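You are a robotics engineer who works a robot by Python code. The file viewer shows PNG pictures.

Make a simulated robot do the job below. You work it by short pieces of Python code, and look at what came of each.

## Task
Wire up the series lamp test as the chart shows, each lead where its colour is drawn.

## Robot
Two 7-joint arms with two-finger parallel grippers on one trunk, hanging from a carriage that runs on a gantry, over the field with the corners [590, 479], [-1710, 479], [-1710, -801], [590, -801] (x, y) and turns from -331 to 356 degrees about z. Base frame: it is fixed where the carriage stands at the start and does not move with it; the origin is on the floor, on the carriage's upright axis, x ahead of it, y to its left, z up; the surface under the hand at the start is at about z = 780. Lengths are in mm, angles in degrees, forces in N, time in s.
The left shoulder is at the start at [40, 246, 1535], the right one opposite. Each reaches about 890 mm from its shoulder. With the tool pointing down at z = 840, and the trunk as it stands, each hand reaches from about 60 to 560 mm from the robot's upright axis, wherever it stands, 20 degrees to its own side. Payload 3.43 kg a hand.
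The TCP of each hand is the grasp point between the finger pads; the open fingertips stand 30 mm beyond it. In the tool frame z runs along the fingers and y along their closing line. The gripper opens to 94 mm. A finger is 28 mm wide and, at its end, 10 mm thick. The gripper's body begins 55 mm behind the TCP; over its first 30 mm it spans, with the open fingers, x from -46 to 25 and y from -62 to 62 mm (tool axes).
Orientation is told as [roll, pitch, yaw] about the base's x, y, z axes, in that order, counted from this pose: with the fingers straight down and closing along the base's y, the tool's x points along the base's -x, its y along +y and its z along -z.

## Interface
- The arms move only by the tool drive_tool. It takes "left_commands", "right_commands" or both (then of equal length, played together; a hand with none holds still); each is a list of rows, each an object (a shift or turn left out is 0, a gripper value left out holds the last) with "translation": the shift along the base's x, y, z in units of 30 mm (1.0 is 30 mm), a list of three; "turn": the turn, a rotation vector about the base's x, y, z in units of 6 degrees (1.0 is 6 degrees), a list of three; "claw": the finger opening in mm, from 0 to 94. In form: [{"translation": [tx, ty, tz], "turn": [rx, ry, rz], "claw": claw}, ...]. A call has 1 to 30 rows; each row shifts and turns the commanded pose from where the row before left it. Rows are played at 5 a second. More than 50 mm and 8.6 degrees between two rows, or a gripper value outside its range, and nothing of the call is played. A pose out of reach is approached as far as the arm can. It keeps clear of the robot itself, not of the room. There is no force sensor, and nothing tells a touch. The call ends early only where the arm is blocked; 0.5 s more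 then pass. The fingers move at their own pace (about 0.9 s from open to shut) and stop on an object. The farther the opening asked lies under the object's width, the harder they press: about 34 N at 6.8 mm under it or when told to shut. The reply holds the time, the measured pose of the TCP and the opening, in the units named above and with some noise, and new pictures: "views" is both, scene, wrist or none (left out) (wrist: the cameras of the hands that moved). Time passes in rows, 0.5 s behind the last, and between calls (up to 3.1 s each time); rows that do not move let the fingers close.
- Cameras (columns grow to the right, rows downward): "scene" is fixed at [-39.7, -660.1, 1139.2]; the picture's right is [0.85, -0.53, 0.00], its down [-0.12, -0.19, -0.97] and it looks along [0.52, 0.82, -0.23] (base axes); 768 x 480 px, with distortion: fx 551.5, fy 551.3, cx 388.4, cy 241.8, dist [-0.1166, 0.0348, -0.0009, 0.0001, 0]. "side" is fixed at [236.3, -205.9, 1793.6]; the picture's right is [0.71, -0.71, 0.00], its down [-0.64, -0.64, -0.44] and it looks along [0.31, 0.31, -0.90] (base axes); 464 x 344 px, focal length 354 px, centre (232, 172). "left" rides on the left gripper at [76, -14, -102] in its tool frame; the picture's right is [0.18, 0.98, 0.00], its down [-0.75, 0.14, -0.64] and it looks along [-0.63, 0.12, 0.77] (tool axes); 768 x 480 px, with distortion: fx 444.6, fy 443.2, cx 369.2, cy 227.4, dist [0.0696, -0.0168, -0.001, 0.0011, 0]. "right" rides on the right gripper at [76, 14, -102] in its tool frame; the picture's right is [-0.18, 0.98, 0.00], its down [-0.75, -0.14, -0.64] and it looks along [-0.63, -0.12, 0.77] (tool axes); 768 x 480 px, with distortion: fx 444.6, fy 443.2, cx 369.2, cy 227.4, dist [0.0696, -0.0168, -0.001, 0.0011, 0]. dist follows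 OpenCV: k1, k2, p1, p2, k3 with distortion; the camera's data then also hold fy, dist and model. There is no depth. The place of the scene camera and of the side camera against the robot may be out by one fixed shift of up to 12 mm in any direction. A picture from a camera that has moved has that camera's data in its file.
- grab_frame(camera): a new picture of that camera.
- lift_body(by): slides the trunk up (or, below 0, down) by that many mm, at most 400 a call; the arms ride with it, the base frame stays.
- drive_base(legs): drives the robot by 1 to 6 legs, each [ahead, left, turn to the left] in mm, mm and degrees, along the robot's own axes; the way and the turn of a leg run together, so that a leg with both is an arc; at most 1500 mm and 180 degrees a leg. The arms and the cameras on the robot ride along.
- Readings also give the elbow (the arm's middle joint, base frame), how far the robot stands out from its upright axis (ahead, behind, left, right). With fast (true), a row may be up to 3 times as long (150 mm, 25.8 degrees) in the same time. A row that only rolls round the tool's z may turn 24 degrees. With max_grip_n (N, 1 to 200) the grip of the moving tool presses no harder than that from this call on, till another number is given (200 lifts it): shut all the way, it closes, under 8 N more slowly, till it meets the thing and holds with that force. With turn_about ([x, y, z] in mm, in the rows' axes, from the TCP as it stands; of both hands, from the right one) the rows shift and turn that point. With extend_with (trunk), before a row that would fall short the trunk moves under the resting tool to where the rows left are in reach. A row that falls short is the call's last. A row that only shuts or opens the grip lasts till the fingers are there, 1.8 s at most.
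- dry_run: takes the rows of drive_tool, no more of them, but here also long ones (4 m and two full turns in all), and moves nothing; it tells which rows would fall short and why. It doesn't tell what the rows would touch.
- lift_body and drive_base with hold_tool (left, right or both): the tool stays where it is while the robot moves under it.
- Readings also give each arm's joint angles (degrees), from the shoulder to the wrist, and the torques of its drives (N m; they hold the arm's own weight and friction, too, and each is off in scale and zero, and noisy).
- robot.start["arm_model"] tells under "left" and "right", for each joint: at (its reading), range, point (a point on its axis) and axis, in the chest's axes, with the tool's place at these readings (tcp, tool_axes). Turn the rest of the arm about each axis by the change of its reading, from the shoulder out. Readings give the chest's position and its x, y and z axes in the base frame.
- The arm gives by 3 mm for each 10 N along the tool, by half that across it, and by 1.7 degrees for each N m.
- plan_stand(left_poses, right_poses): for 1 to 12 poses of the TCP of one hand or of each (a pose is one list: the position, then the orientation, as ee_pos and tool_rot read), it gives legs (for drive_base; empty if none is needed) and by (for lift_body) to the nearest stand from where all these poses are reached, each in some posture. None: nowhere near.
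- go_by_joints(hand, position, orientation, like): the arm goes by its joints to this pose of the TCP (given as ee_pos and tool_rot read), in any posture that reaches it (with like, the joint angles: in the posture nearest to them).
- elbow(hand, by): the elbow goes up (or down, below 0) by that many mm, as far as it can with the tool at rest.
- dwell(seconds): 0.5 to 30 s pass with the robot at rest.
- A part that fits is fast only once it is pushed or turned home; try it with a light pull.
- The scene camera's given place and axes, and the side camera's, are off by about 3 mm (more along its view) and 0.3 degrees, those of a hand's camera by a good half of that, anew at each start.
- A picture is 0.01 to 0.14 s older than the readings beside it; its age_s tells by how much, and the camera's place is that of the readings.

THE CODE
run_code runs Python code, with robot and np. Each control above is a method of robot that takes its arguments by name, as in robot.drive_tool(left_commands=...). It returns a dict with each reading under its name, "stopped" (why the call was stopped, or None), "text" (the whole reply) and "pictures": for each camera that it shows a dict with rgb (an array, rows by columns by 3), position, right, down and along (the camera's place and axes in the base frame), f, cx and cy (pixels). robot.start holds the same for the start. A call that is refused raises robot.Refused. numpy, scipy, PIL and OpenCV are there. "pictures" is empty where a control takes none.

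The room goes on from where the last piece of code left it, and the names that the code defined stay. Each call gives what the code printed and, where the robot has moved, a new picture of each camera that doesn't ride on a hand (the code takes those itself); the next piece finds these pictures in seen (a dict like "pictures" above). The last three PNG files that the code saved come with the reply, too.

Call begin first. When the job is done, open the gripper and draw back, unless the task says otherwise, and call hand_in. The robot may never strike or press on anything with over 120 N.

Request:
begin()

```text
The code runs in /workdir/runs/start0.
t: 0.0
left_ee_pos: [536.1, 323.6, 1075.0]
left_tool_rot: [0.1, 0.1, 0.0]
left_opening: 93.8
left_joint angles: [19.1, 3.1, 7.9, 81.9, 1.4, -101.3, -9.9]
left_joint torques: [16.87, 2.83, 0.07, 8.11, 0.01, -0.07, -0.02]
left_elbow: [182.1, 270.1, 1227.6]
right_ee_pos: [557.8, -180.9, 1124.7]
right_tool_rot: [-0.1, 0.0, -0.1]
right_opening: 94.0
right_joint angles: [78.9, 25.3, -97.6, 70.8, -75.1, -5.4, 135.5]
right_joint torques: [26.73, 2.49, 6.14, 0.88, -0.21, 0.25, -0.08]
right_elbow: [352.0, -363.3, 1471.5]
trunk travel left (down, up): [-688.0, 93.0]
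robot x, y, heading: [-0.5, 2.4, -0.2]
stands out: [620.0, 94.0, 385.0, 439.0]
chest position: [1.4, -0.2, 1533.1]
chest axes: [[1.0, 0.0, 0.0], [0.0, 1.0, 0.0], [0.0, 0.0, 1.0]]
at 0 s; pictures: scene, side
```

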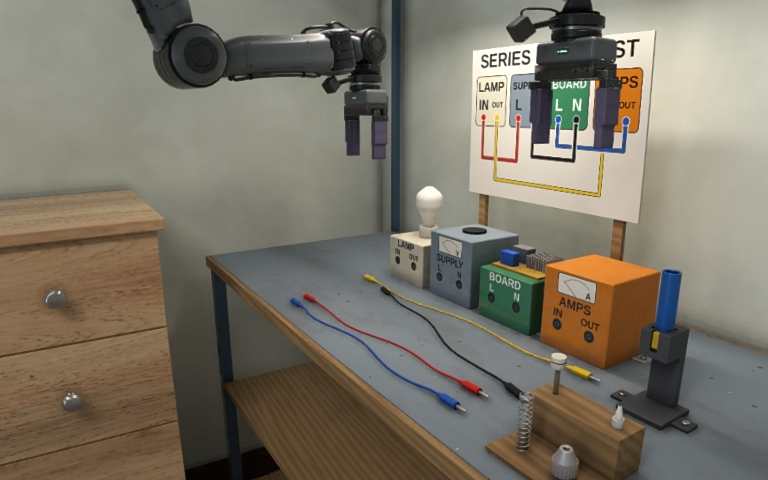

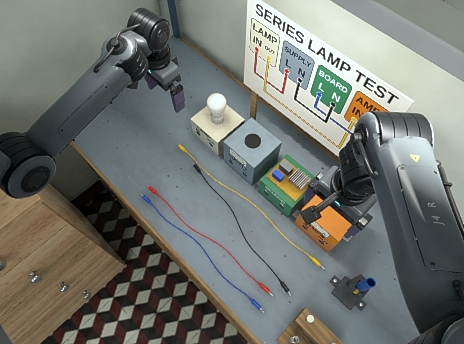

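```python
import numpy as np, cv2
from PIL import Image
print(robot.start.keys())
for k,v in robot.start.items():
    if k not in('pictures','text'): print(k,v)
for k,p in robot.start['pictures'].items():
    print(k,{a:b for a,b in p.items() if a!='rgb'})
def save(p,name,scale=1,crop=None):
    im=p['rgb'] if isinstance(p,dict) else p
    if crop: im=im[crop[1]:crop[3],crop[0]:crop[2]]
    if scale!=1: im=cv2.resize(im,None,fx=scale,fy=scale,interpolation=cv2.INTER_CUBIC)
    Image.fromarray(im).save(name)
r=robot.grab_frame(camera='left'); print(r['text']); L=r['pictures']['left']
r=robot.grab_frame(camera='right'); R=r['pictures']['right']
print({a:b for a,b in R.items() if a!='rgb'})
save(L,'l.png');save(R,'r.png')
save(robot.start['pictures']['side'],'side.png',3)
```

```text
dict_keys(['stopped', 'text', 't', 'left_ee_pos', 'left_tool_rot', 'left_opening', 'left_joint angles', 'left_joint torques', 'left_elbow', 'right_ee_pos', 'right_tool_rot', 'right_opening', 'right_joint angles', 'right_joint torques', 'right_elbow', 'trunk travel left (down, up)', 'robot x, y, heading', 'stands out', 'chest position', 'chest axes', 'pictures', 'arm_model'])
stopped None
t 0.0
left_ee_pos [536.1, 323.6, 1075.0]
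left_tool_rot [0.1, 0.1, 0.0]
left_opening 93.8
left_joint angles [19.1, 3.1, 7.9, 81.9, 1.4, -101.3, -9.9]
left_joint torques [16.87, 2.83, 0.07, 8.11, 0.01, -0.07, -0.02]
left_elbow [182.1, 270.1, 1227.6]
right_ee_pos [557.8, -180.9, 1124.7]
right_tool_rot [-0.1, 0.0, -0.1]
right_opening 94.0
right_joint angles [78.9, 25.3, -97.6, 70.8, -75.1, -5.4, 135.5]
right_joint torques [26.73, 2.49, 6.14, 0.88, -0.21, 0.25, -0.08]
right_elbow [352.0, -363.3, 1471.5]
trunk travel left (down, up) [-688.0, 93.0]
robot x, y, heading [-0.5, 2.4, -0.2]
stands out [620.0, 94.0, 385.0, 439.0]
chest position [1.4, -0.2, 1533.1]
chest axes [[1.0, 0.0, 0.0], [0.0, 1.0, 0.0], [0.0, 0.0, 1.0]]
arm_model {'left': {'at': [19.1, 3.06, 7.93, 81.92, 1.4, -101.26, -9.87], 'range': [[-66.0, 170.0], [-23.0, 147.0], [-147.0, 147.0], [2.0, 144.0], [-84.0, 84.0], [-115.0, 115.0], [-172.0, 172.0]], 'point': [[40.0, 173.2, 0.0], [40.0, 246.2, 0.0], [73.2, 251.6, -95.9], [179.9, 268.6, -309.3], [460.5, 310.3, -284.8], [536.0, 323.5, -269.5], [536.0, 323.5, -324.5]], 'axis': [[0.0, -1.0, 0.0], [0.9449, 0.0, 0.3273], [-0.3268, -0.0533, 0.9436], [0.1477, -0.989, -0.0048], [-0.1923, -0.0334, 0.9808], [0.1713, -0.9852, 0.0], [0.0, 0.0, 1.0]], 'slides': [False, False, False, False, False, False, False], 'tcp': [536.0, 323.5, -459.5], 'tool_axes': [[-1.0, 0.0, 0.0], [0.0, 1.0, 0.0], [0.0, 0.0, -1.0]]}, 'right': {'at': [78.86, 25.27, -97.58, 70.76, -75.06, -5.45, 135.46], 'range': [[-66.0, 170.0], [-23.0, 147.0], [-147.0, 147.0], [2.0, 144.0], [-84.0, 84.0], [-115.0, 115.0], [-172.0, 172.0]], 'point': [[40.0, -173.2, 0.0], [40.0, -246.2, 0.0], [130.2, -289.6, -17.7], [352.8, -362.8, -65.8], [561.8, -184.9, -141.5], [556.5, -179.6, -219.3], [556.5, -179.6, -274.3]], 'axis': [[0.0, -1.0, 0.0], [-0.1933, 0.0, -0.9811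], [0.8873, -0.4269, -0.1748], [0.2468, 0.1192, 0.9617], [0.7093, -0.6984, -0.0955], [0.7016, 0.7126, -0.0003], [-0.0006, 0.0001, -1.0]], 'slides': [False, False, False, False, False, False, False], 'tcp': [556.4, -179.6, -409.3], 'tool_axes': [[-1.0, 0.0001, 0.0006], [0.0001, 1.0, 0.0001], [-0.0006, 0.0001, -1.0]]}}
scene {'position': array([ -39.7, -660.1, 1139.2]), 'right': array([ 0.8457, -0.5337,  0.    ]), 'down': array([-0.1222, -0.1936, -0.9734]), 'along': array([ 0.5195,  0.8232, -0.229 ]), 'f': 551.5, 'cx': 388.4, 'cy': 241.8, 'fy': 551.3, 'dist': array([-1.166e-01,  3.480e-02, -9.000e-04,  1.000e-04,  0.000e+00]), 'model': 'radial', 'age_s': 0.066}
right {'position': array([ 481.3, -165.3, 1226.8]), 'right': array([ 0.1834,  0.983 , -0.0011]), 'down': array([ 0.755 , -0.1401,  0.6406]), 'along': array([ 0.6296, -0.1184, -0.7679]), 'f': 444.6, 'cx': 369.2, 'cy': 227.4, 'fy': 443.2, 'dist': array([ 0.0696, -0.0168, -0.001 ,  0.0011,  0.    ]), 'model': 'radial', 'age_s': 0.034}
left {'position': array([ 459.7,  308.4, 1178. ]), 'right': array([-1.845e-01,  9.828e-01, -5.000e-04]), 'down': array([0.7539, 0.1418, 0.6415]), 'along': array([ 0.6305,  0.118 , -0.7671]), 'f': 444.6, 'cx': 369.2, 'cy': 227.4, 'fy': 443.2, 'dist': array([ 0.0696, -0.0168, -0.001 ,  0.0011,  0.    ]), 'model': 'radial', 'age_s': 0.03}
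side {'position': array([ 236.3, -205.9, 1793.6]), 'right': array([ 0.7058, -0.7084,  0.    ]), 'down': array([-0.6378, -0.6354, -0.4353]), 'along': array([ 0.3084,  0.3072, -0.9003]), 'f': 353.5, 'cx': 232.0, 'cy': 172.0, 'age_s': 0.064}
taken
{'position': array([ 481.3, -165.3, 1226.8]), 'right': array([ 0.1834,  0.983 , -0.0011]), 'down': array([ 0.755 , -0.1401,  0.6406]), 'along': array([ 0.6296, -0.1184, -0.7679]), 'f': 444.6, 'cx': 369.2, 'cy': 227.4, 'fy': 443.2, 'dist': array([ 0.0696, -0.0168, -0.001 ,  0.0011,  0.    ]), 'model': 'radial', 'age_s': 0.034}
at 0 s; pictures: l.png, r.png, side.png
```

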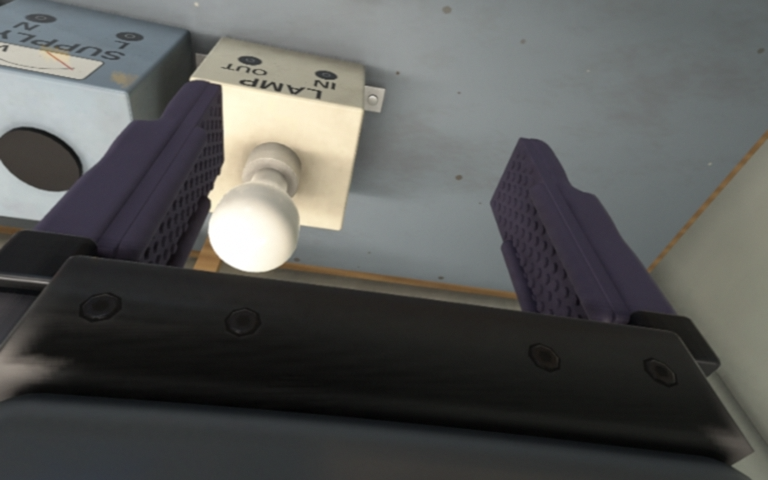

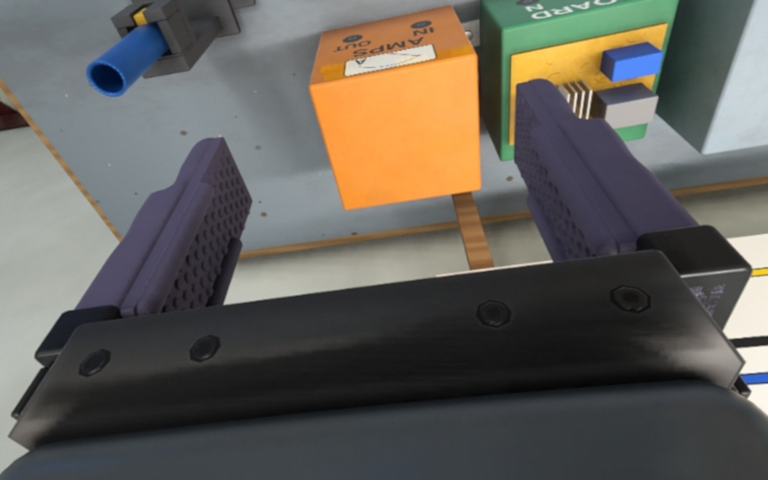

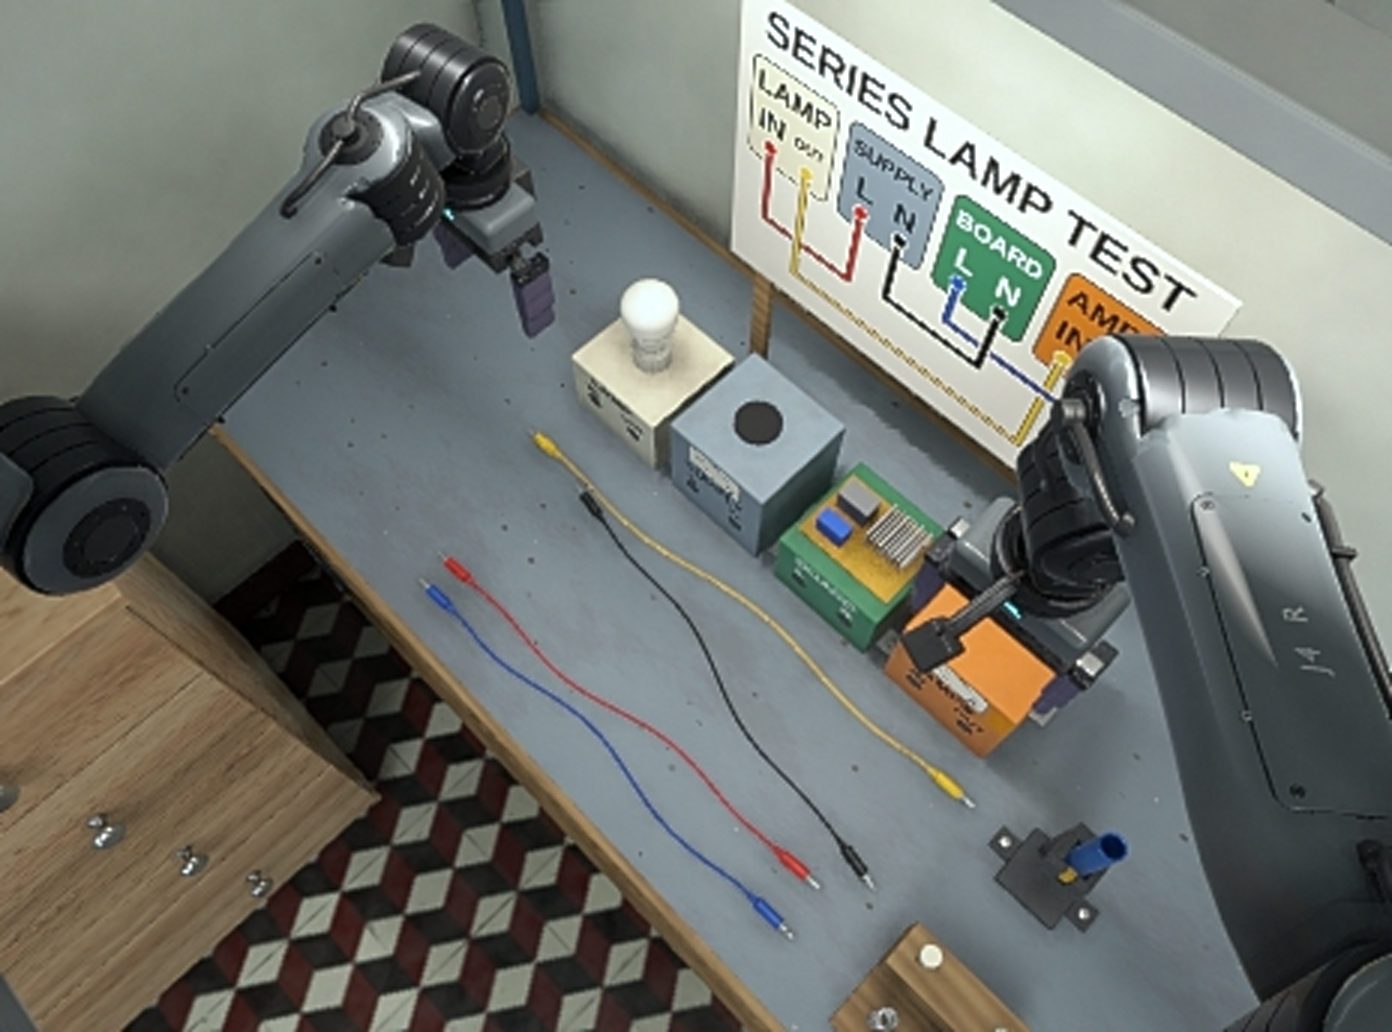

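```python
from scipy.spatial.transform import Rotation as Rot
def K(p): return np.array([[p['f'],0,p['cx']],[0,p.get('fy',p['f']),p['cy']],[0,0,1.]])
def D(p): return np.array(p.get('dist',np.zeros(5)),float)
def RC(p):
    M=np.array([p['right'],p['down'],p['along']],float)
    u,s,vt=np.linalg.svd(M); return u@vt
def ray(p,u,v):
    n=cv2.undistortPointsIter(np.array([[[u,v]]],float),K(p),D(p),None,None,(3,50,1e-9))[0,0]
    d=RC(p).T@np.array([n[0],n[1],1]); return np.array(p['position'],float),d/np.linalg.norm(d)
def onplane(p,u,v,val,ax=2):
    o,d=ray(p,u,v); return o+d*(val-o[ax])/d[ax]
def proj(p,X):
    X=np.atleast_2d(np.array(X,float)); c=(X-np.array(p['position']))@RC(p).T
    return cv2.projectPoints(c,np.zeros(3),np.zeros(3),K(p),D(p))[0][:,0]
def tri(obs):
    A=np.zeros((3,3));b=np.zeros(3);rs=[]
    for p,u,v in obs:
        o,d=ray(p,u,v);M=np.eye(3)-np.outer(d,d);A+=M;b+=M@o;rs.append((o,M))
    X=np.linalg.solve(A,b); return X,[round(float(np.linalg.norm(M@(X-o))),2) for o,M in rs]
np.set_printoptions(precision=1,suppress=True)
S0=robot.start['pictures']['scene'];SD0=robot.start['pictures']['side']
save(S0,'a.png',4,(370,170,700,400))
save(S0,'b.png',4,(270,250,620,430))
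save(S0,'c.png',4,(460,20,670,230))
for n,a,b in [('yelL',(370,278),(545/3,445/3)),('blkL',(386,291),(592/3,505/3)),('redL',(310,298),(458/3,570/3)),('bluL',(296,302),(438/3,597/3)),('yelR',(579,372),(947/3,785/3)),('blkR',(513,390),(855/3,860/3)),('redR',(471,387),(792/3,864/3)),('bluR',(449,400),(768/3,913/3))]:
    print(n,tri([(S0,*a),(SD0,*b)]))
```

```text
yelL (array([524.2, 309.1, 796.7]), [1.33, 1.33])
blkL (array([510.6, 221.4, 794.7]), [0.28, 0.28])
redL (array([364.6, 263.5, 794.4]), [1.2, 1.2])
bluL (array([331.7, 254.4, 795.2]), [1.46, 1.46])
yelR (array([ 544.6, -226.1,  796.4]), [1.59, 1.59])
blkR (array([ 434.2, -210.1,  795.3]), [1.11, 1.11])
redR (array([ 392.8, -173.2,  795.3]), [0.69, 0.69])
bluR (array([ 346.8, -186.2,  796.7]), [0.41, 0.41])
at 0 s; pictures: a.png, b.png, c.png
```

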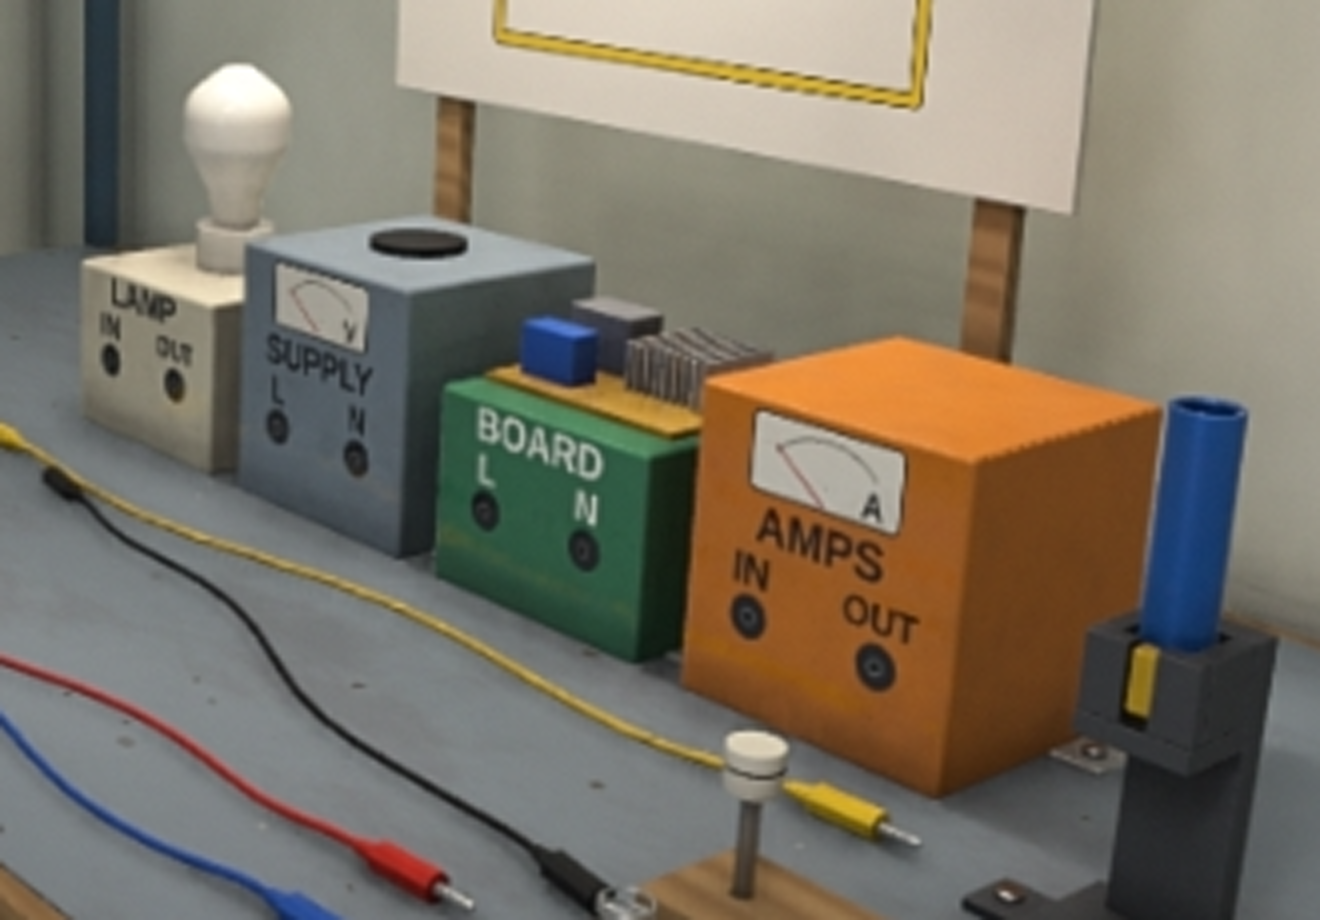

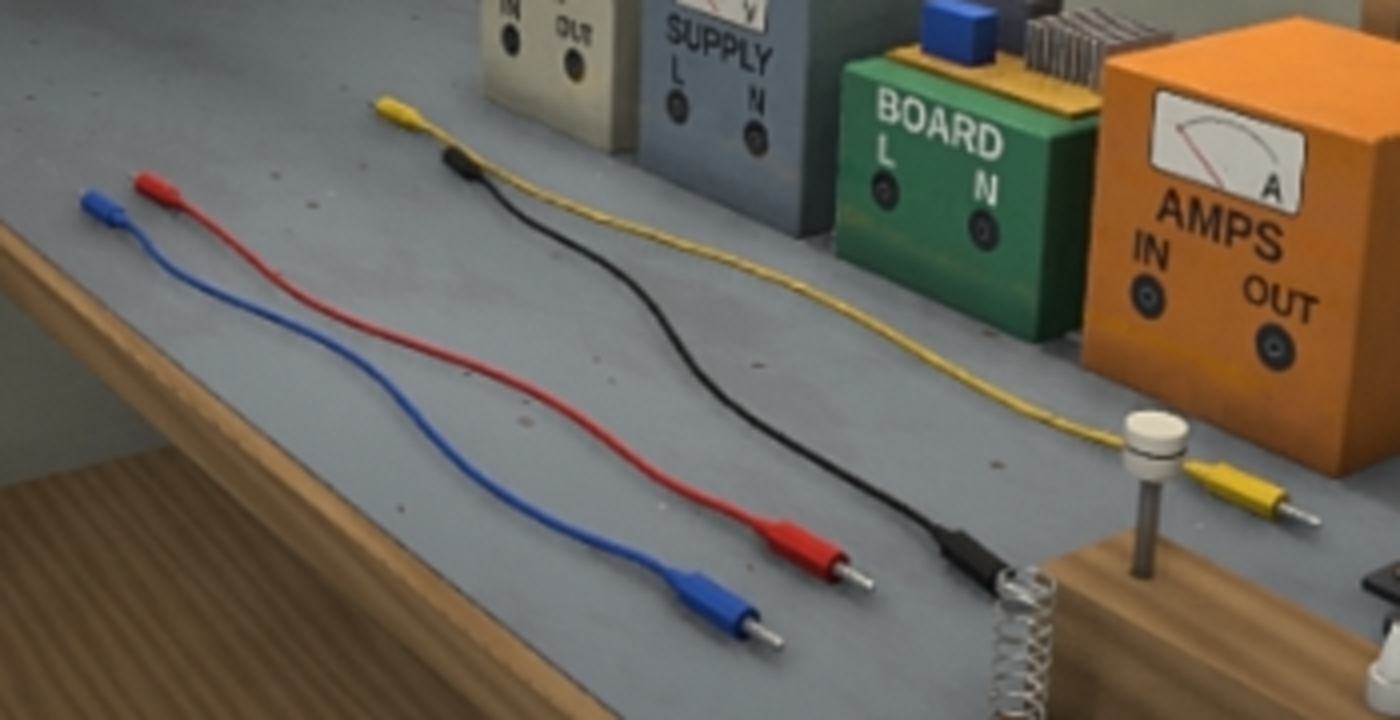

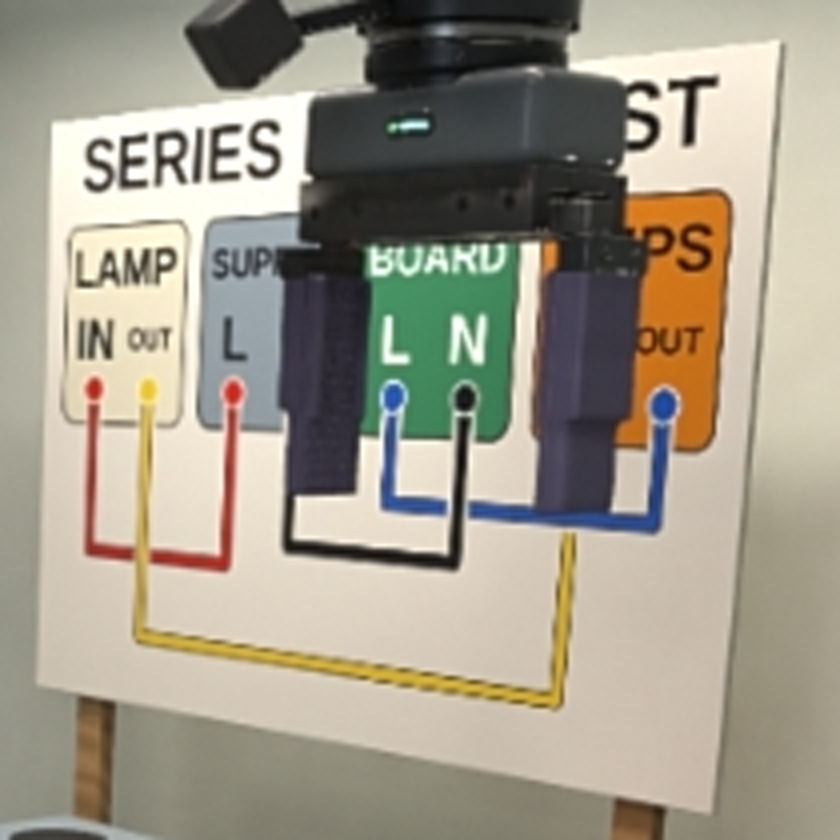

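```python
sc={'LI':(397.4,259.6),'LO':(413.4,265.9),'SL':(438.9,276.4),'SN':(458.6,284.4),'BL':(490.6,297.4),'BN':(515.6,307.4),'AI':(556.6,323.9),'AO':(588.4,336.4)}
for n,p,uv in [('LI',L,(326,75)),('LO',L,(250,61)),('SL',L,(129,36)),('SN',L,(41,18)),('AI',R,(421,25)),('AO',R,(352,39))]:
    print(n,tri([(S0,*sc[n]),(p,*uv)]))
for n in sc: print(n,onplane(S0,*sc[n],835))
# other things
print('press tube top',tri([(S0,672,272),(SD0,1113/3,848/3)]))
print('knob',tri([(S0,559,355),(SD0,930/3,956/3)]))
print('bulb',tri([(S0,429,200),(SD0,650/3,308/3)]))
print('chart bl',tri([(S0,470,191),(SD0,731/3,249/3)]))
print('chart tr',tri([(S0,656,30),(SD0,1241/3,303/3)]))
print('supply top fl',tri([(S0,431,231),(SD0,672/3,425/3)]))
print('amps top fr',tri([(S0,613.5,285.5),(SD0,1010/3,728/3)]))
for uv in [(207,257),(330,370),(480,472)]: print('edge',onplane(S0,*uv,788))
print(robot.plan_stand(left_poses=[[560,260,860,0,-30,0]],right_poses=[[560,-150,860,0,-30,0]]))
```

```text
LI (array([594.2, 301.2, 830.2]), [3.79, 3.79])
LO (array([595.1, 242.7, 830. ]), [3.44, 3.44])
SL (array([595. , 156.1, 829.5]), [3.16, 3.16])
SN (array([595.8,  97.5, 828.6]), [2.7, 2.7])
AI (array([ 596. , -140.8,  827.7]), [4.01, 4.01])
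AO (array([ 596.2, -200. ,  828. ]), [3.68, 3.68])
LI [578.7 284.1 835. ]
LO [579.2 225.5 835. ]
SL [578.2 138.8 835. ]
SN [577.8  79.5 835. ]
BL [577.3  -6.5 835. ]
BN [577.4 -65.5 835. ]
AI [ 577.1 -151.3  835. ]
AO [ 577.8 -209.1  835. ]
press tube top (array([ 543.3, -340.5,  967.4]), [1.33, 1.33])
knob (array([ 403.9, -300.7,  886.7]), [0.3, 0.3])
bulb (array([648.4, 268.3, 958.9]), [0.7, 0.7])
chart bl (array([748. , 254.9, 972.3]), [0.42, 0.42])
chart tr (array([ 753. , -159.5, 1267.4]), [0.8, 0.8])
supply top fl (array([589. , 179.3, 914.9]), [1.01, 1.01])
amps top fr (array([ 584.6, -233.7,  915.2]), [2.03, 2.03])
edge [281.4 704.4 788. ]
edge [268.  -18.9 788. ]
edge [ 292.7 -306.7  788. ]
{'stopped': None, 'text': 'legs: []\nby: -200.0', 'legs': [], 'by': -200.0, 'pictures': {}}
at 0 s; pictures: scene, side
```

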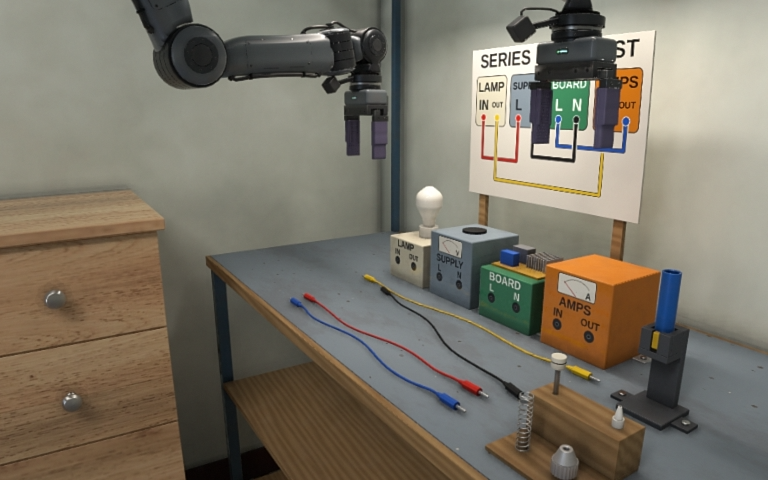

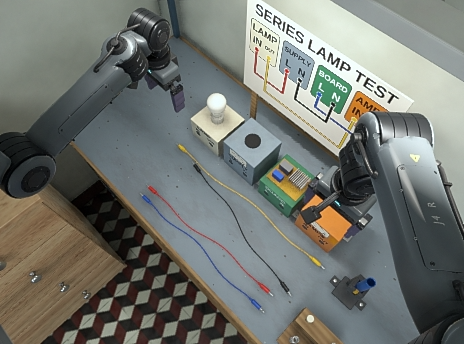

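```python
R0=np.diag([-1.,1,-1])
def rpy2R(r): return Rot.from_euler('xyz',r,degrees=True).as_matrix()@R0
def R2rpy(M): return Rot.from_matrix(M@R0).as_euler('xyz',degrees=True)
ST=dict(robot.start)
def upd(r):
    for k,v in r.items():
        if k not in('pictures','text'): ST[k]=v
    if r.get('stopped'): print('STOPPED',r['stopped'])
    return r
def pose(h): return np.array(ST[h+'_ee_pos'],float),rpy2R(ST[h+'_tool_rot'])
def show():
    for h in('left','right'): print(h,ST[h+'_ee_pos'],ST[h+'_tool_rot'],ST[h+'_opening'],'q',ST[h+'_joint angles'],'elb',ST[h+'_elbow'])
    print('t',ST['t'],'chest',ST['chest position'],ST['robot x, y, heading'])
def mkrows(p0,M0,p1,M1,step=25,astep=6,claw=None,n=None):
    d=np.array(p1,float)-p0; rv=Rot.from_matrix(M1@M0.T).as_rotvec(degrees=True)
    if n is None: n=max(1,int(np.ceil(max(np.linalg.norm(d)/step,np.linalg.norm(rv)/astep))))
    row={'translation':(d/n/30).tolist(),'turn':(rv/n/6).tolist()}
    if claw is not None: row['claw']=claw
    return [dict(row) for _ in range(n)]
def play(h,rows,**kw):
    r=None
    for i in range(0,len(rows),30):
        r=upd(robot.drive_tool(**{h+'_commands':rows[i:i+30]},**kw))
        if r.get('stopped'): break
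    return r
def move(h,p=None,rpy=None,step=25,astep=6,claw=None,M=None,**kw):
    p0,M0=pose(h)
    p1=p0 if p is None else np.array(p,float)
    M1=M if M is not None else (M0 if rpy is None else rpy2R(rpy))
    return play(h,mkrows(p0,M0,p1,M1,step,astep,claw),**kw)
def grab(c):
    r=robot.grab_frame(camera=c); return r['pictures'][c]
r=move('left',[380,250,1075]); print(r['text'])
r=move('right',[380,-180,1100]); show()
r=upd(robot.lift_body(by=-130,hold_tool='both')); print(r['text'])
save(grab('left'),'l.png');save(grab('right'),'r.png')
```

```text
t: 1.7
left_ee_pos: [499.0, 307.2, 1075.4]
left_tool_rot: [0.1, 0.0, 0.0]
left_opening: 93.8
left_joint angles: [16.2, -4.2, 21.1, 88.1, -39.4, -105.1, 19.0]
left_joint torques: [15.09, 2.03, -1.33, 7.9, 0.02, -0.19, -0.1]
left_elbow: [161.4, 231.4, 1217.4]
left hand out of reach, approached as far as the arm can: row 2 (row 2: the arm would meet the robot's body; short by 11.0 mm and 0.0 degrees)
right_ee_pos: [558.0, -180.8, 1124.7]
right_tool_rot: [-0.1, 0.0, -0.1]
right_opening: 94.0
right_joint angles: [78.8, 25.2, -97.6, 70.7, -75.0, -5.5, 135.4]
right_joint torques: [26.93, 2.97, 6.19, 0.97, -0.24, 0.19, -0.17]
right_elbow: [352.0, -363.3, 1471.5]
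left joints allow a turn about the tool's z of: [0.0, -230.0]
trunk travel left (down, up): [-688.0, 93.0]
robot x, y, heading: [-0.5, 2.4, -0.2]
stands out: [620.0, 94.0, 382.0, 438.0]
chest position: [1.5, -0.2, 1533.5]
chest axes: [[1.0, 0.0, 0.0001], [0.0, 1.0, 0.0], [-0.0001, 0.0, 1.0]]
left [499.1, 307.4, 1075.4] [0.1, 0.1, 0.0] 93.8 q [16.3, -4.2, 21.2, 88.1, -39.4, -105.3, 18.9] elb [164.5, 234.4, 1215.9]
right [377.7, -180.5, 1101.5] [-0.1, 0.0, -0.1] 94.0 q [73.9, 40.4, -102.0, 111.6, -73.3, -19.6, 159.7] elb [306.4, -440.7, 1453.0]
t 3.8 chest [1.4, -0.2, 1532.8] [-0.5, 2.4, -0.2]
t: 4.2
left_ee_pos: [499.0, 307.3, 1075.3]
left_tool_rot: [0.1, 0.1, 0.0]
left_opening: 93.8
left_joint angles: [16.2, -4.2, 21.2, 88.1, -39.4, -105.2, 18.9]
left_joint torques: [14.99, 2.23, -1.64, 7.75, -0.06, -0.04, -0.07]
left_elbow: [164.5, 234.4, 1215.9]
left hand out of reach, approached as far as the arm can: row 1
right_ee_pos: [377.9, -180.4, 1101.5]
right_tool_rot: [-0.1, 0.0, -0.1]
right_opening: 94.0
right_joint angles: [73.9, 40.3, -102.0, 111.5, -73.3, -19.4, 159.6]
right_joint torques: [20.58, 3.07, 5.96, 2.62, -0.26, 0.24, -0.11]
right_elbow: [306.4, -440.7, 1453.0]
trunk travel left (down, up): [-688.0, 93.0]
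robot x, y, heading: [-0.5, 2.4, -0.2]
stands out: [549.0, 94.0, 382.0, 514.0]
chest position: [1.4, -0.2, 1532.8]
chest axes: [[1.0, 0.0, 0.0], [0.0, 1.0, 0.0], [0.0, 0.0, 1.0]]
at 4 s; pictures: scene, side, l.png, r.png
```

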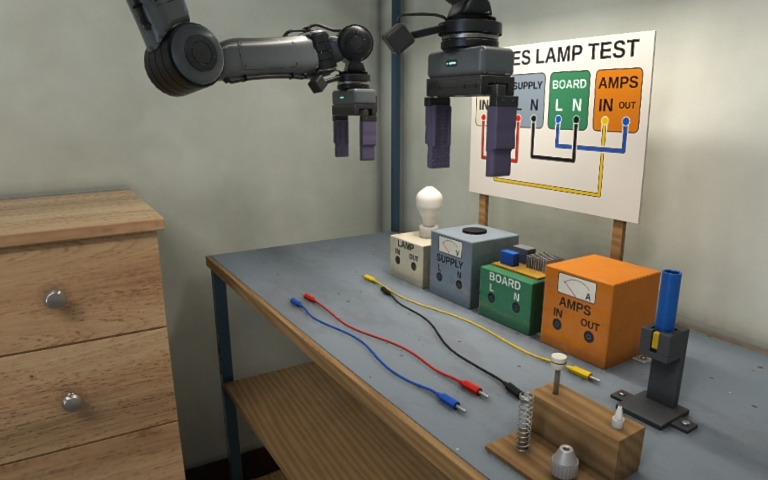

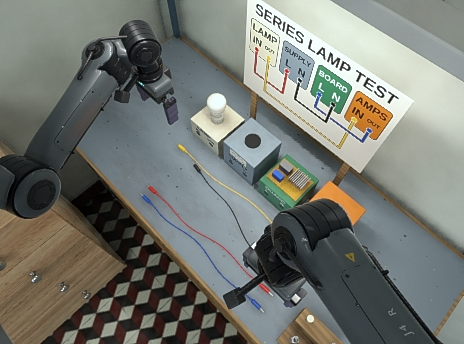

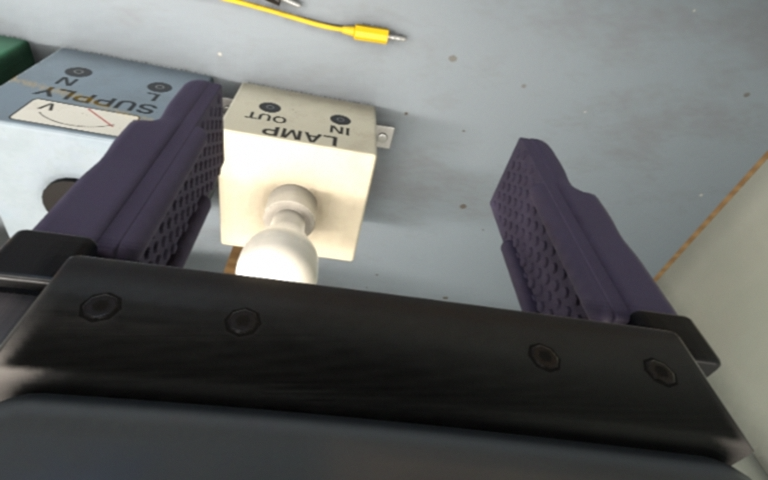

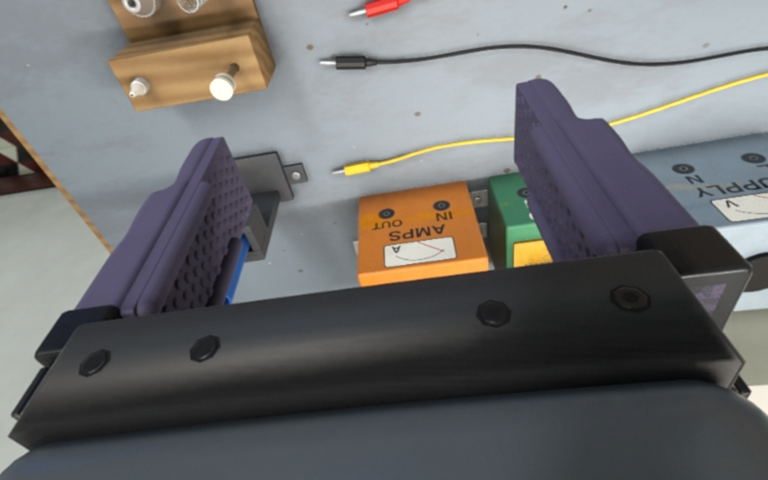

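```python
from scipy.optimize import least_squares
AM=robot.start['arm_model']
def fk(h,q,pts=False):
    m=AM[h]; M=np.eye(3); t=np.zeros(3); P=[]
    for i in range(7):
        a=np.array(m['axis'][i]);a=a/np.linalg.norm(a); c=np.array(m['point'][i])
        P.append(M@c+t)
        Ri=Rot.from_rotvec(a*np.radians(q[i]-m['at'][i])).as_matrix()
        t=M@(c-Ri@c)+t; M=M@Ri
    p=M@np.array(m['tcp'])+t; T=M@np.array(m['tool_axes']).T
    return (p,T,np.array(P)) if pts else (p,T)
def chest(): return np.array(ST['chest position'],float),np.array(ST['chest axes'],float).T
for h in('left','right'):
    c,C=chest(); p,T=fk(h,ST[h+'_joint angles']); print(c+C@p,R2rpy(C@T),ST[h+'_ee_pos'])
def ik(h,p,M,c=None,C=None,q0=None,tries=6,w=1.0):
    if c is None: c,C=chest()
    if C is None: C=np.eye(3)
    pl=C.T@(np.array(p,float)-c); Ml=C.T@M
    rg=np.array(AM[h]['range']); mid=rg.mean(1); half=(rg[:,1]-rg[:,0])/2
    def f(q):
        a,T=fk(h,q)
        return np.r_[a-pl,Rot.from_matrix(T@Ml.T).as_rotvec(degrees=True)*5,w*((q-mid)/half)**3]
    out=[]; rs=np.random.RandomState(0)
    for k in range(tries):
        s=np.array(q0,float) if (q0 is not None and k==0) else mid+half*rs.uniform(-.7,.7,7)
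        s=np.clip(s,rg[:,0]+.1,rg[:,1]-.1)
        r=least_squares(f,s,bounds=(rg[:,0],rg[:,1]),max_nfev=80)
        e=np.linalg.norm(r.fun[:6])
        if e<1: out.append((float((half-abs(r.x-mid)).min()),r.x))
    out.sort(key=lambda a:-a[0]); return out
import time;t0=time.time()
for cz in(1400,1330):
  for cx in (0,80):
    print('--',cx,cz)
    for h,p,r in[('left',[520,309,810],[0,-20,90]),('left',[365,263,810],[0,-20,90]),('left',[565,300,850],[0,-20,0]),('left',[565,9,850],[0,-20,0]),('right',[544,-226,810],[0,-20,-90]),('right',[347,-186,810],[0,-20,-90]),('right',[565,-200,850],[0,-20,0]),('right',[565,154,850],[0,-20,0])]:
        o=ik(h,p,rpy2R(r),np.array([cx,0,cz]),tries=3)
        print(h,p,r,(round(o[0][0]),o[0][1].round()) if o else None)
print(time.time()-t0)
```

```text
[ 501.   306.6 1073.4] [-0.  -0.  -0.1] [499.0, 307.3, 1075.3]
[ 378.3 -179.8 1098.5] [0.  0.1 0. ] [377.9, -180.4, 1101.5]
-- 0 1400
left [520, 309, 810] [0, -20, 90] (33, array([ 20.,  13., -22.,  62.,   4., -82., 103.]))
left [365, 263, 810] [0, -20, 90] (25, array([ -1.,  21., -37.,  91.,  37., -90.,  90.]))
left [565, 300, 850] [0, -20, 0] (39, array([ 23.,  29., -28.,  70., -45., -50.,  66.]))
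left [565, 9, 850] [0, -20, 0] (27, array([ 38.,   4., -56.,  56., -34., -59.,  84.]))
right [544, -226, 810] [0, -20, -90] (28, array([ 27.,   5., -30.,  52.,  11., -82., 103.]))
right [347, -186, 810] [0, -20, -90] (21, array([  4.,  19., -51.,  90.,  38., -94., 101.]))
right [565, -200, 850] [0, -20, 0] (44, array([ 26.,  22., -36.,  71., -40., -56.,  71.]))
right [565, 154, 850] [0, -20, 0] None
-- 80 1400
left [520, 309, 810] [0, -20, 90] (30, array([  7.,  14., -25.,  78.,  36., -85.,  78.]))
left [365, 263, 810] [0, -20, 90] (25, array([ -9.,  28., -43., 102.,  40., -90.,  97.]))
left [565, 300, 850] [0, -20, 0] (40, array([ 27.,  47., -54.,  88., -44., -41.,  94.]))
left [565, 9, 850] [0, -20, 0] (33, array([ 26.,  10., -55.,  76., -32., -69.,  85.]))
right [544, -226, 810] [0, -20, -90] (27, array([ 14.,   9., -35.,  71.,  36., -88.,  86.]))
right [347, -186, 810] [0, -20, -90] (20, array([ -0.,  27., -60., 101.,  40., -95., 111.]))
right [565, -200, 850] [0, -20, 0] (44, array([ 12.,  26., -32.,  89., -40., -62.,  73.]))
right [565, 154, 850] [0, -20, 0] (8, array([ 36., -15., -65.,  46., -19., -65.,  83.]))
-- 0 1330
left [520, 309, 810] [0, -20, 90] (21, array([ 19.,  14., -26.,  74.,  33., -94.,  77.]))
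left [365, 263, 810] [0, -20, 90] (14, array([  -1.,   27.,  -36.,  105.,   27., -101.,  100.]))
left [565, 300, 850] [0, -20, 0] (29, array([ 48.,  45., -66.,  81., -55., -34., 105.]))
left [565, 9, 850] [0, -20, 0] (27, array([ 36.,   4., -44.,  68., -46., -71.,  87.]))
right [544, -226, 810] [0, -20, -90] (21, array([ 26.,   7., -34.,  65.,  34., -94.,  83.]))
right [347, -186, 810] [0, -20, -90] (9, array([   6.,   25.,  -50.,  104.,   27., -106.,  112.]))
right [565, -200, 850] [0, -20, 0] (36, array([ 19.,  13., -14.,  83., -47., -73.,  60.]))
right [565, 154, 850] [0, -20, 0] (3, array([ 45., -20., -53.,  36., -22., -66.,  75.]))
-- 80 1330
left [520, 309, 810] [0, -20, 90] (17, array([  6.,  21., -27.,  92.,  27., -98.,  87.]))
left [365, 263, 810] [0, -20, 90] (14, array([  -8.,   36.,  -43.,  115.,   33., -101.,  106.]))
left [565, 300, 850] [0, -20, 0] (30, array([ 40.,  54., -65.,  98., -54., -38., 112.]))
left [565, 9, 850] [0, -20, 0] (30, array([ 24.,   7., -43.,  85., -52., -79.,  94.]))
right [544, -226, 810] [0, -20, -90] (15, array([  15.,   16.,  -38.,   85.,   29., -100.,   94.]))
right [347, -186, 810] [0, -20, -90] (9, array([   2.,   33.,  -60.,  114.,   31., -106.,  120.]))
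right [565, -200, 850] [0, -20, 0] (33, array([  3.,  10.,  -8., 100., -43., -79.,  53.]))
right [565, 154, 850] [0, -20, 0] (11, array([ 35., -12., -58.,  61., -28., -77.,  86.]))
15.155696630477905
at 4 s; pictures: none, as the robot has not moved
```

```python
r=move('left',[470,290,1040],[0,-25,0]); print(r['text'][:0]); show()
r=move('right',[420,-170,1060],[0,-25,0]); show()
r=upd(robot.lift_body(by=-110)); show()
save(grab('left'),'l.png');save(grab('right'),'r.png')
```

```text
left [470.5, 288.6, 1039.5] [-0.2, -25.1, 0.3] 93.8 q [-5.8, 8.0, 6.5, 103.4, -31.8, -70.3, 29.1] elb [34.1, 296.9, 1196.9]
right [378.0, -180.6, 1101.6] [-0.1, 0.0, -0.1] 94.0 q [73.9, 40.3, -102.0, 111.5, -73.3, -19.4, 159.6] elb [306.4, -440.7, 1453.0]
t 5.7 chest [1.4, -0.3, 1532.8] [-0.5, 2.4, -0.2]
left [470.9, 289.0, 1039.8] [-0.2, -25.1, 0.2] 93.8 q [-5.7, 8.5, 6.3, 103.2, -32.6, -70.1, 30.2] elb [39.1, 301.6, 1200.8]
right [419.9, -168.8, 1059.0] [-0.2, -24.9, -0.2] 94.0 q [67.9, 40.9, -108.5, 111.6, -50.0, -49.6, 148.2] elb [292.8, -447.0, 1422.9]
t 7.1 chest [1.5, -0.2, 1533.3] [-0.5, 2.4, -0.2]
left [472.3, 288.9, 930.2] [-0.2, -25.1, 0.2] 93.8 q [-5.7, 8.5, 6.4, 103.3, -32.7, -70.2, 30.1] elb [37.1, 298.5, 1088.3]
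right [419.9, -170.0, 949.4] [-0.1, -24.9, -0.2] 94.0 q [68.2, 41.0, -109.0, 111.7, -49.6, -49.5, 148.2] elb [290.9, -446.5, 1310.7]
t 9.0 chest [-0.1, 0.3, 1425.6] [-0.5, 2.4, -0.2]
at 9 s; pictures: scene, side, l.png, r.png
```

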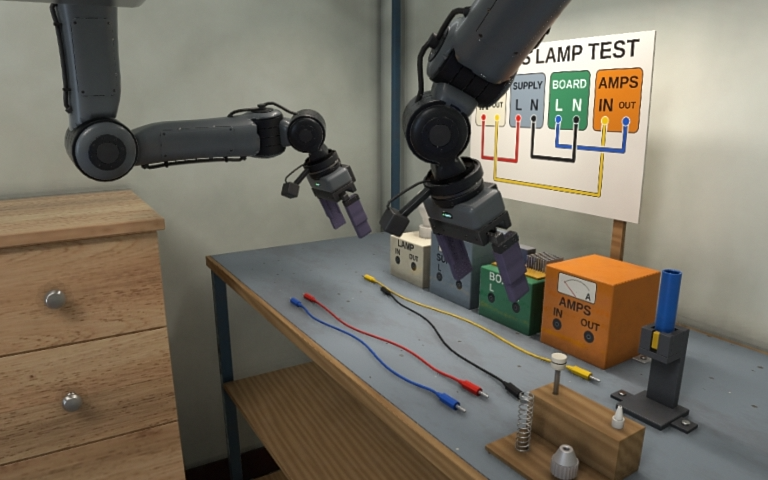

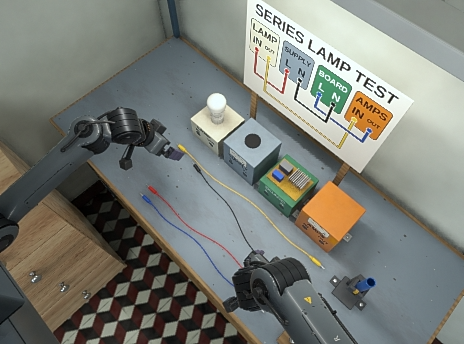

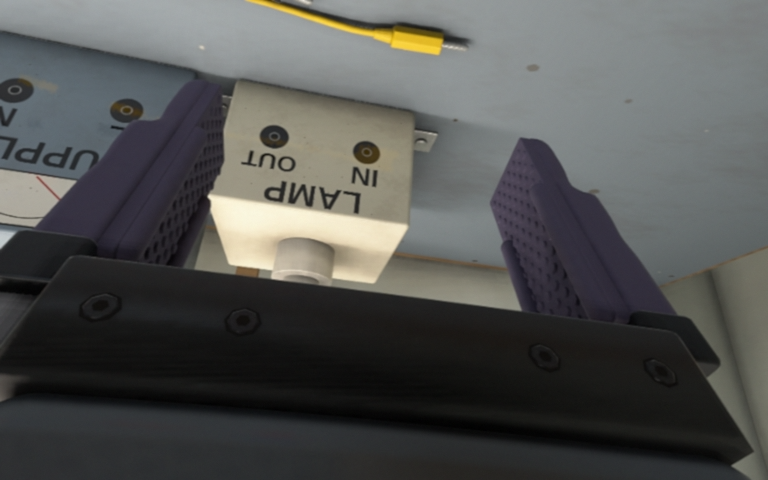

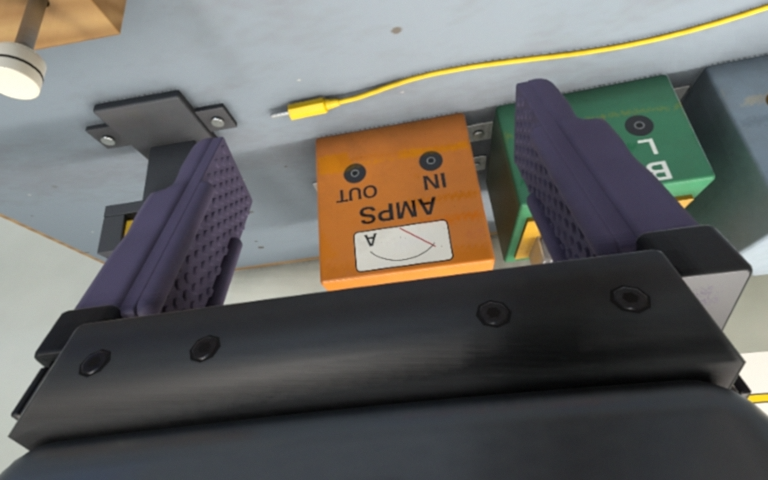

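```python
DS=[]
def snap(h,tag=''):
    p=grab(h); p=dict(p); p['h']=h; p['tcp'],p['M']=pose(h); p['open']=ST[h+'_opening']; p['tag']=tag; DS.append(p); return p
def go(h,p=None,rpy=None,**kw):
    r=move(h,p,rpy,**kw)
    ls=[l for l in r['text'].split('\n') if 'reach' in l or 'block' in l or 'short' in l]
    if ls: print(ls)
    return r
snap('left');snap('right')
for p,r in [([510,275,880],[0,-25,0]),([510,230,880],[0,-30,25]),([500,300,870],[0,-40,-25]),([510,200,880],[0,-25,0]),([510,125,880],[0,-25,0]),([490,150,930],[0,-10,-15]),([500,80,880],[0,-35,20])]:
    go('left',p,r); snap('left'); print(ST['left_ee_pos'],ST['left_tool_rot'],ST['left_joint angles'])
def mont(ps,name,cols=2,scale=1,crop=None):
    ims=[(p['rgb'] if isinstance(p,dict) else p) for p in ps]
    if crop: ims=[im[crop[1]:crop[3],crop[0]:crop[2]] for im in ims]
    if scale!=1: ims=[cv2.resize(im,None,fx=scale,fy=scale,interpolation=cv2.INTER_CUBIC) for im in ims]
    while len(ims)%cols: ims.append(np.zeros_like(ims[0]))
    Image.fromarray(np.vstack([np.hstack(ims[i:i+cols]) for i in range(0,len(ims),cols)])).save(name)
mont(DS[2:],'a.png',2,1,(0,0,768,300))
save(DS[2],'b.png',4,(200,0,520,220))
```

```text
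[509.7, 275.3, 881.2] [-0.1, -25.0, -0.3] [0.8, 12.8, -3.7, 89.3, -22.3, -62.1, 28.5]
[507.7, 229.6, 878.8] [-0.1, -30.2, 25.4] [5.5, 17.6, -31.6, 88.5, 19.9, -66.6, 40.0]
[500.0, 299.2, 870.6] [0.4, -40.1, -25.3] [-1.9, 30.4, -10.5, 85.9, -33.2, -27.2, 28.2]
[509.9, 200.8, 880.6] [-0.2, -24.5, 0.0] [5.1, 16.0, -20.0, 88.9, -17.7, -64.0, 40.4]
[510.2, 122.4, 878.8] [0.0, -25.0, -0.1] [9.9, 13.7, -33.5, 86.5, -6.4, -66.1, 41.6]
[491.8, 152.0, 930.8] [0.2, -10.2, -15.0] [7.6, -1.7, -4.6, 91.5, -35.2, -89.2, 25.0]
[498.2, 79.9, 880.1] [-0.2, -34.8, 20.2] [23.6, 16.9, -67.6, 82.2, 22.0, -72.2, 65.3]
at 19 s; pictures: scene, side, a.png, b.png
```

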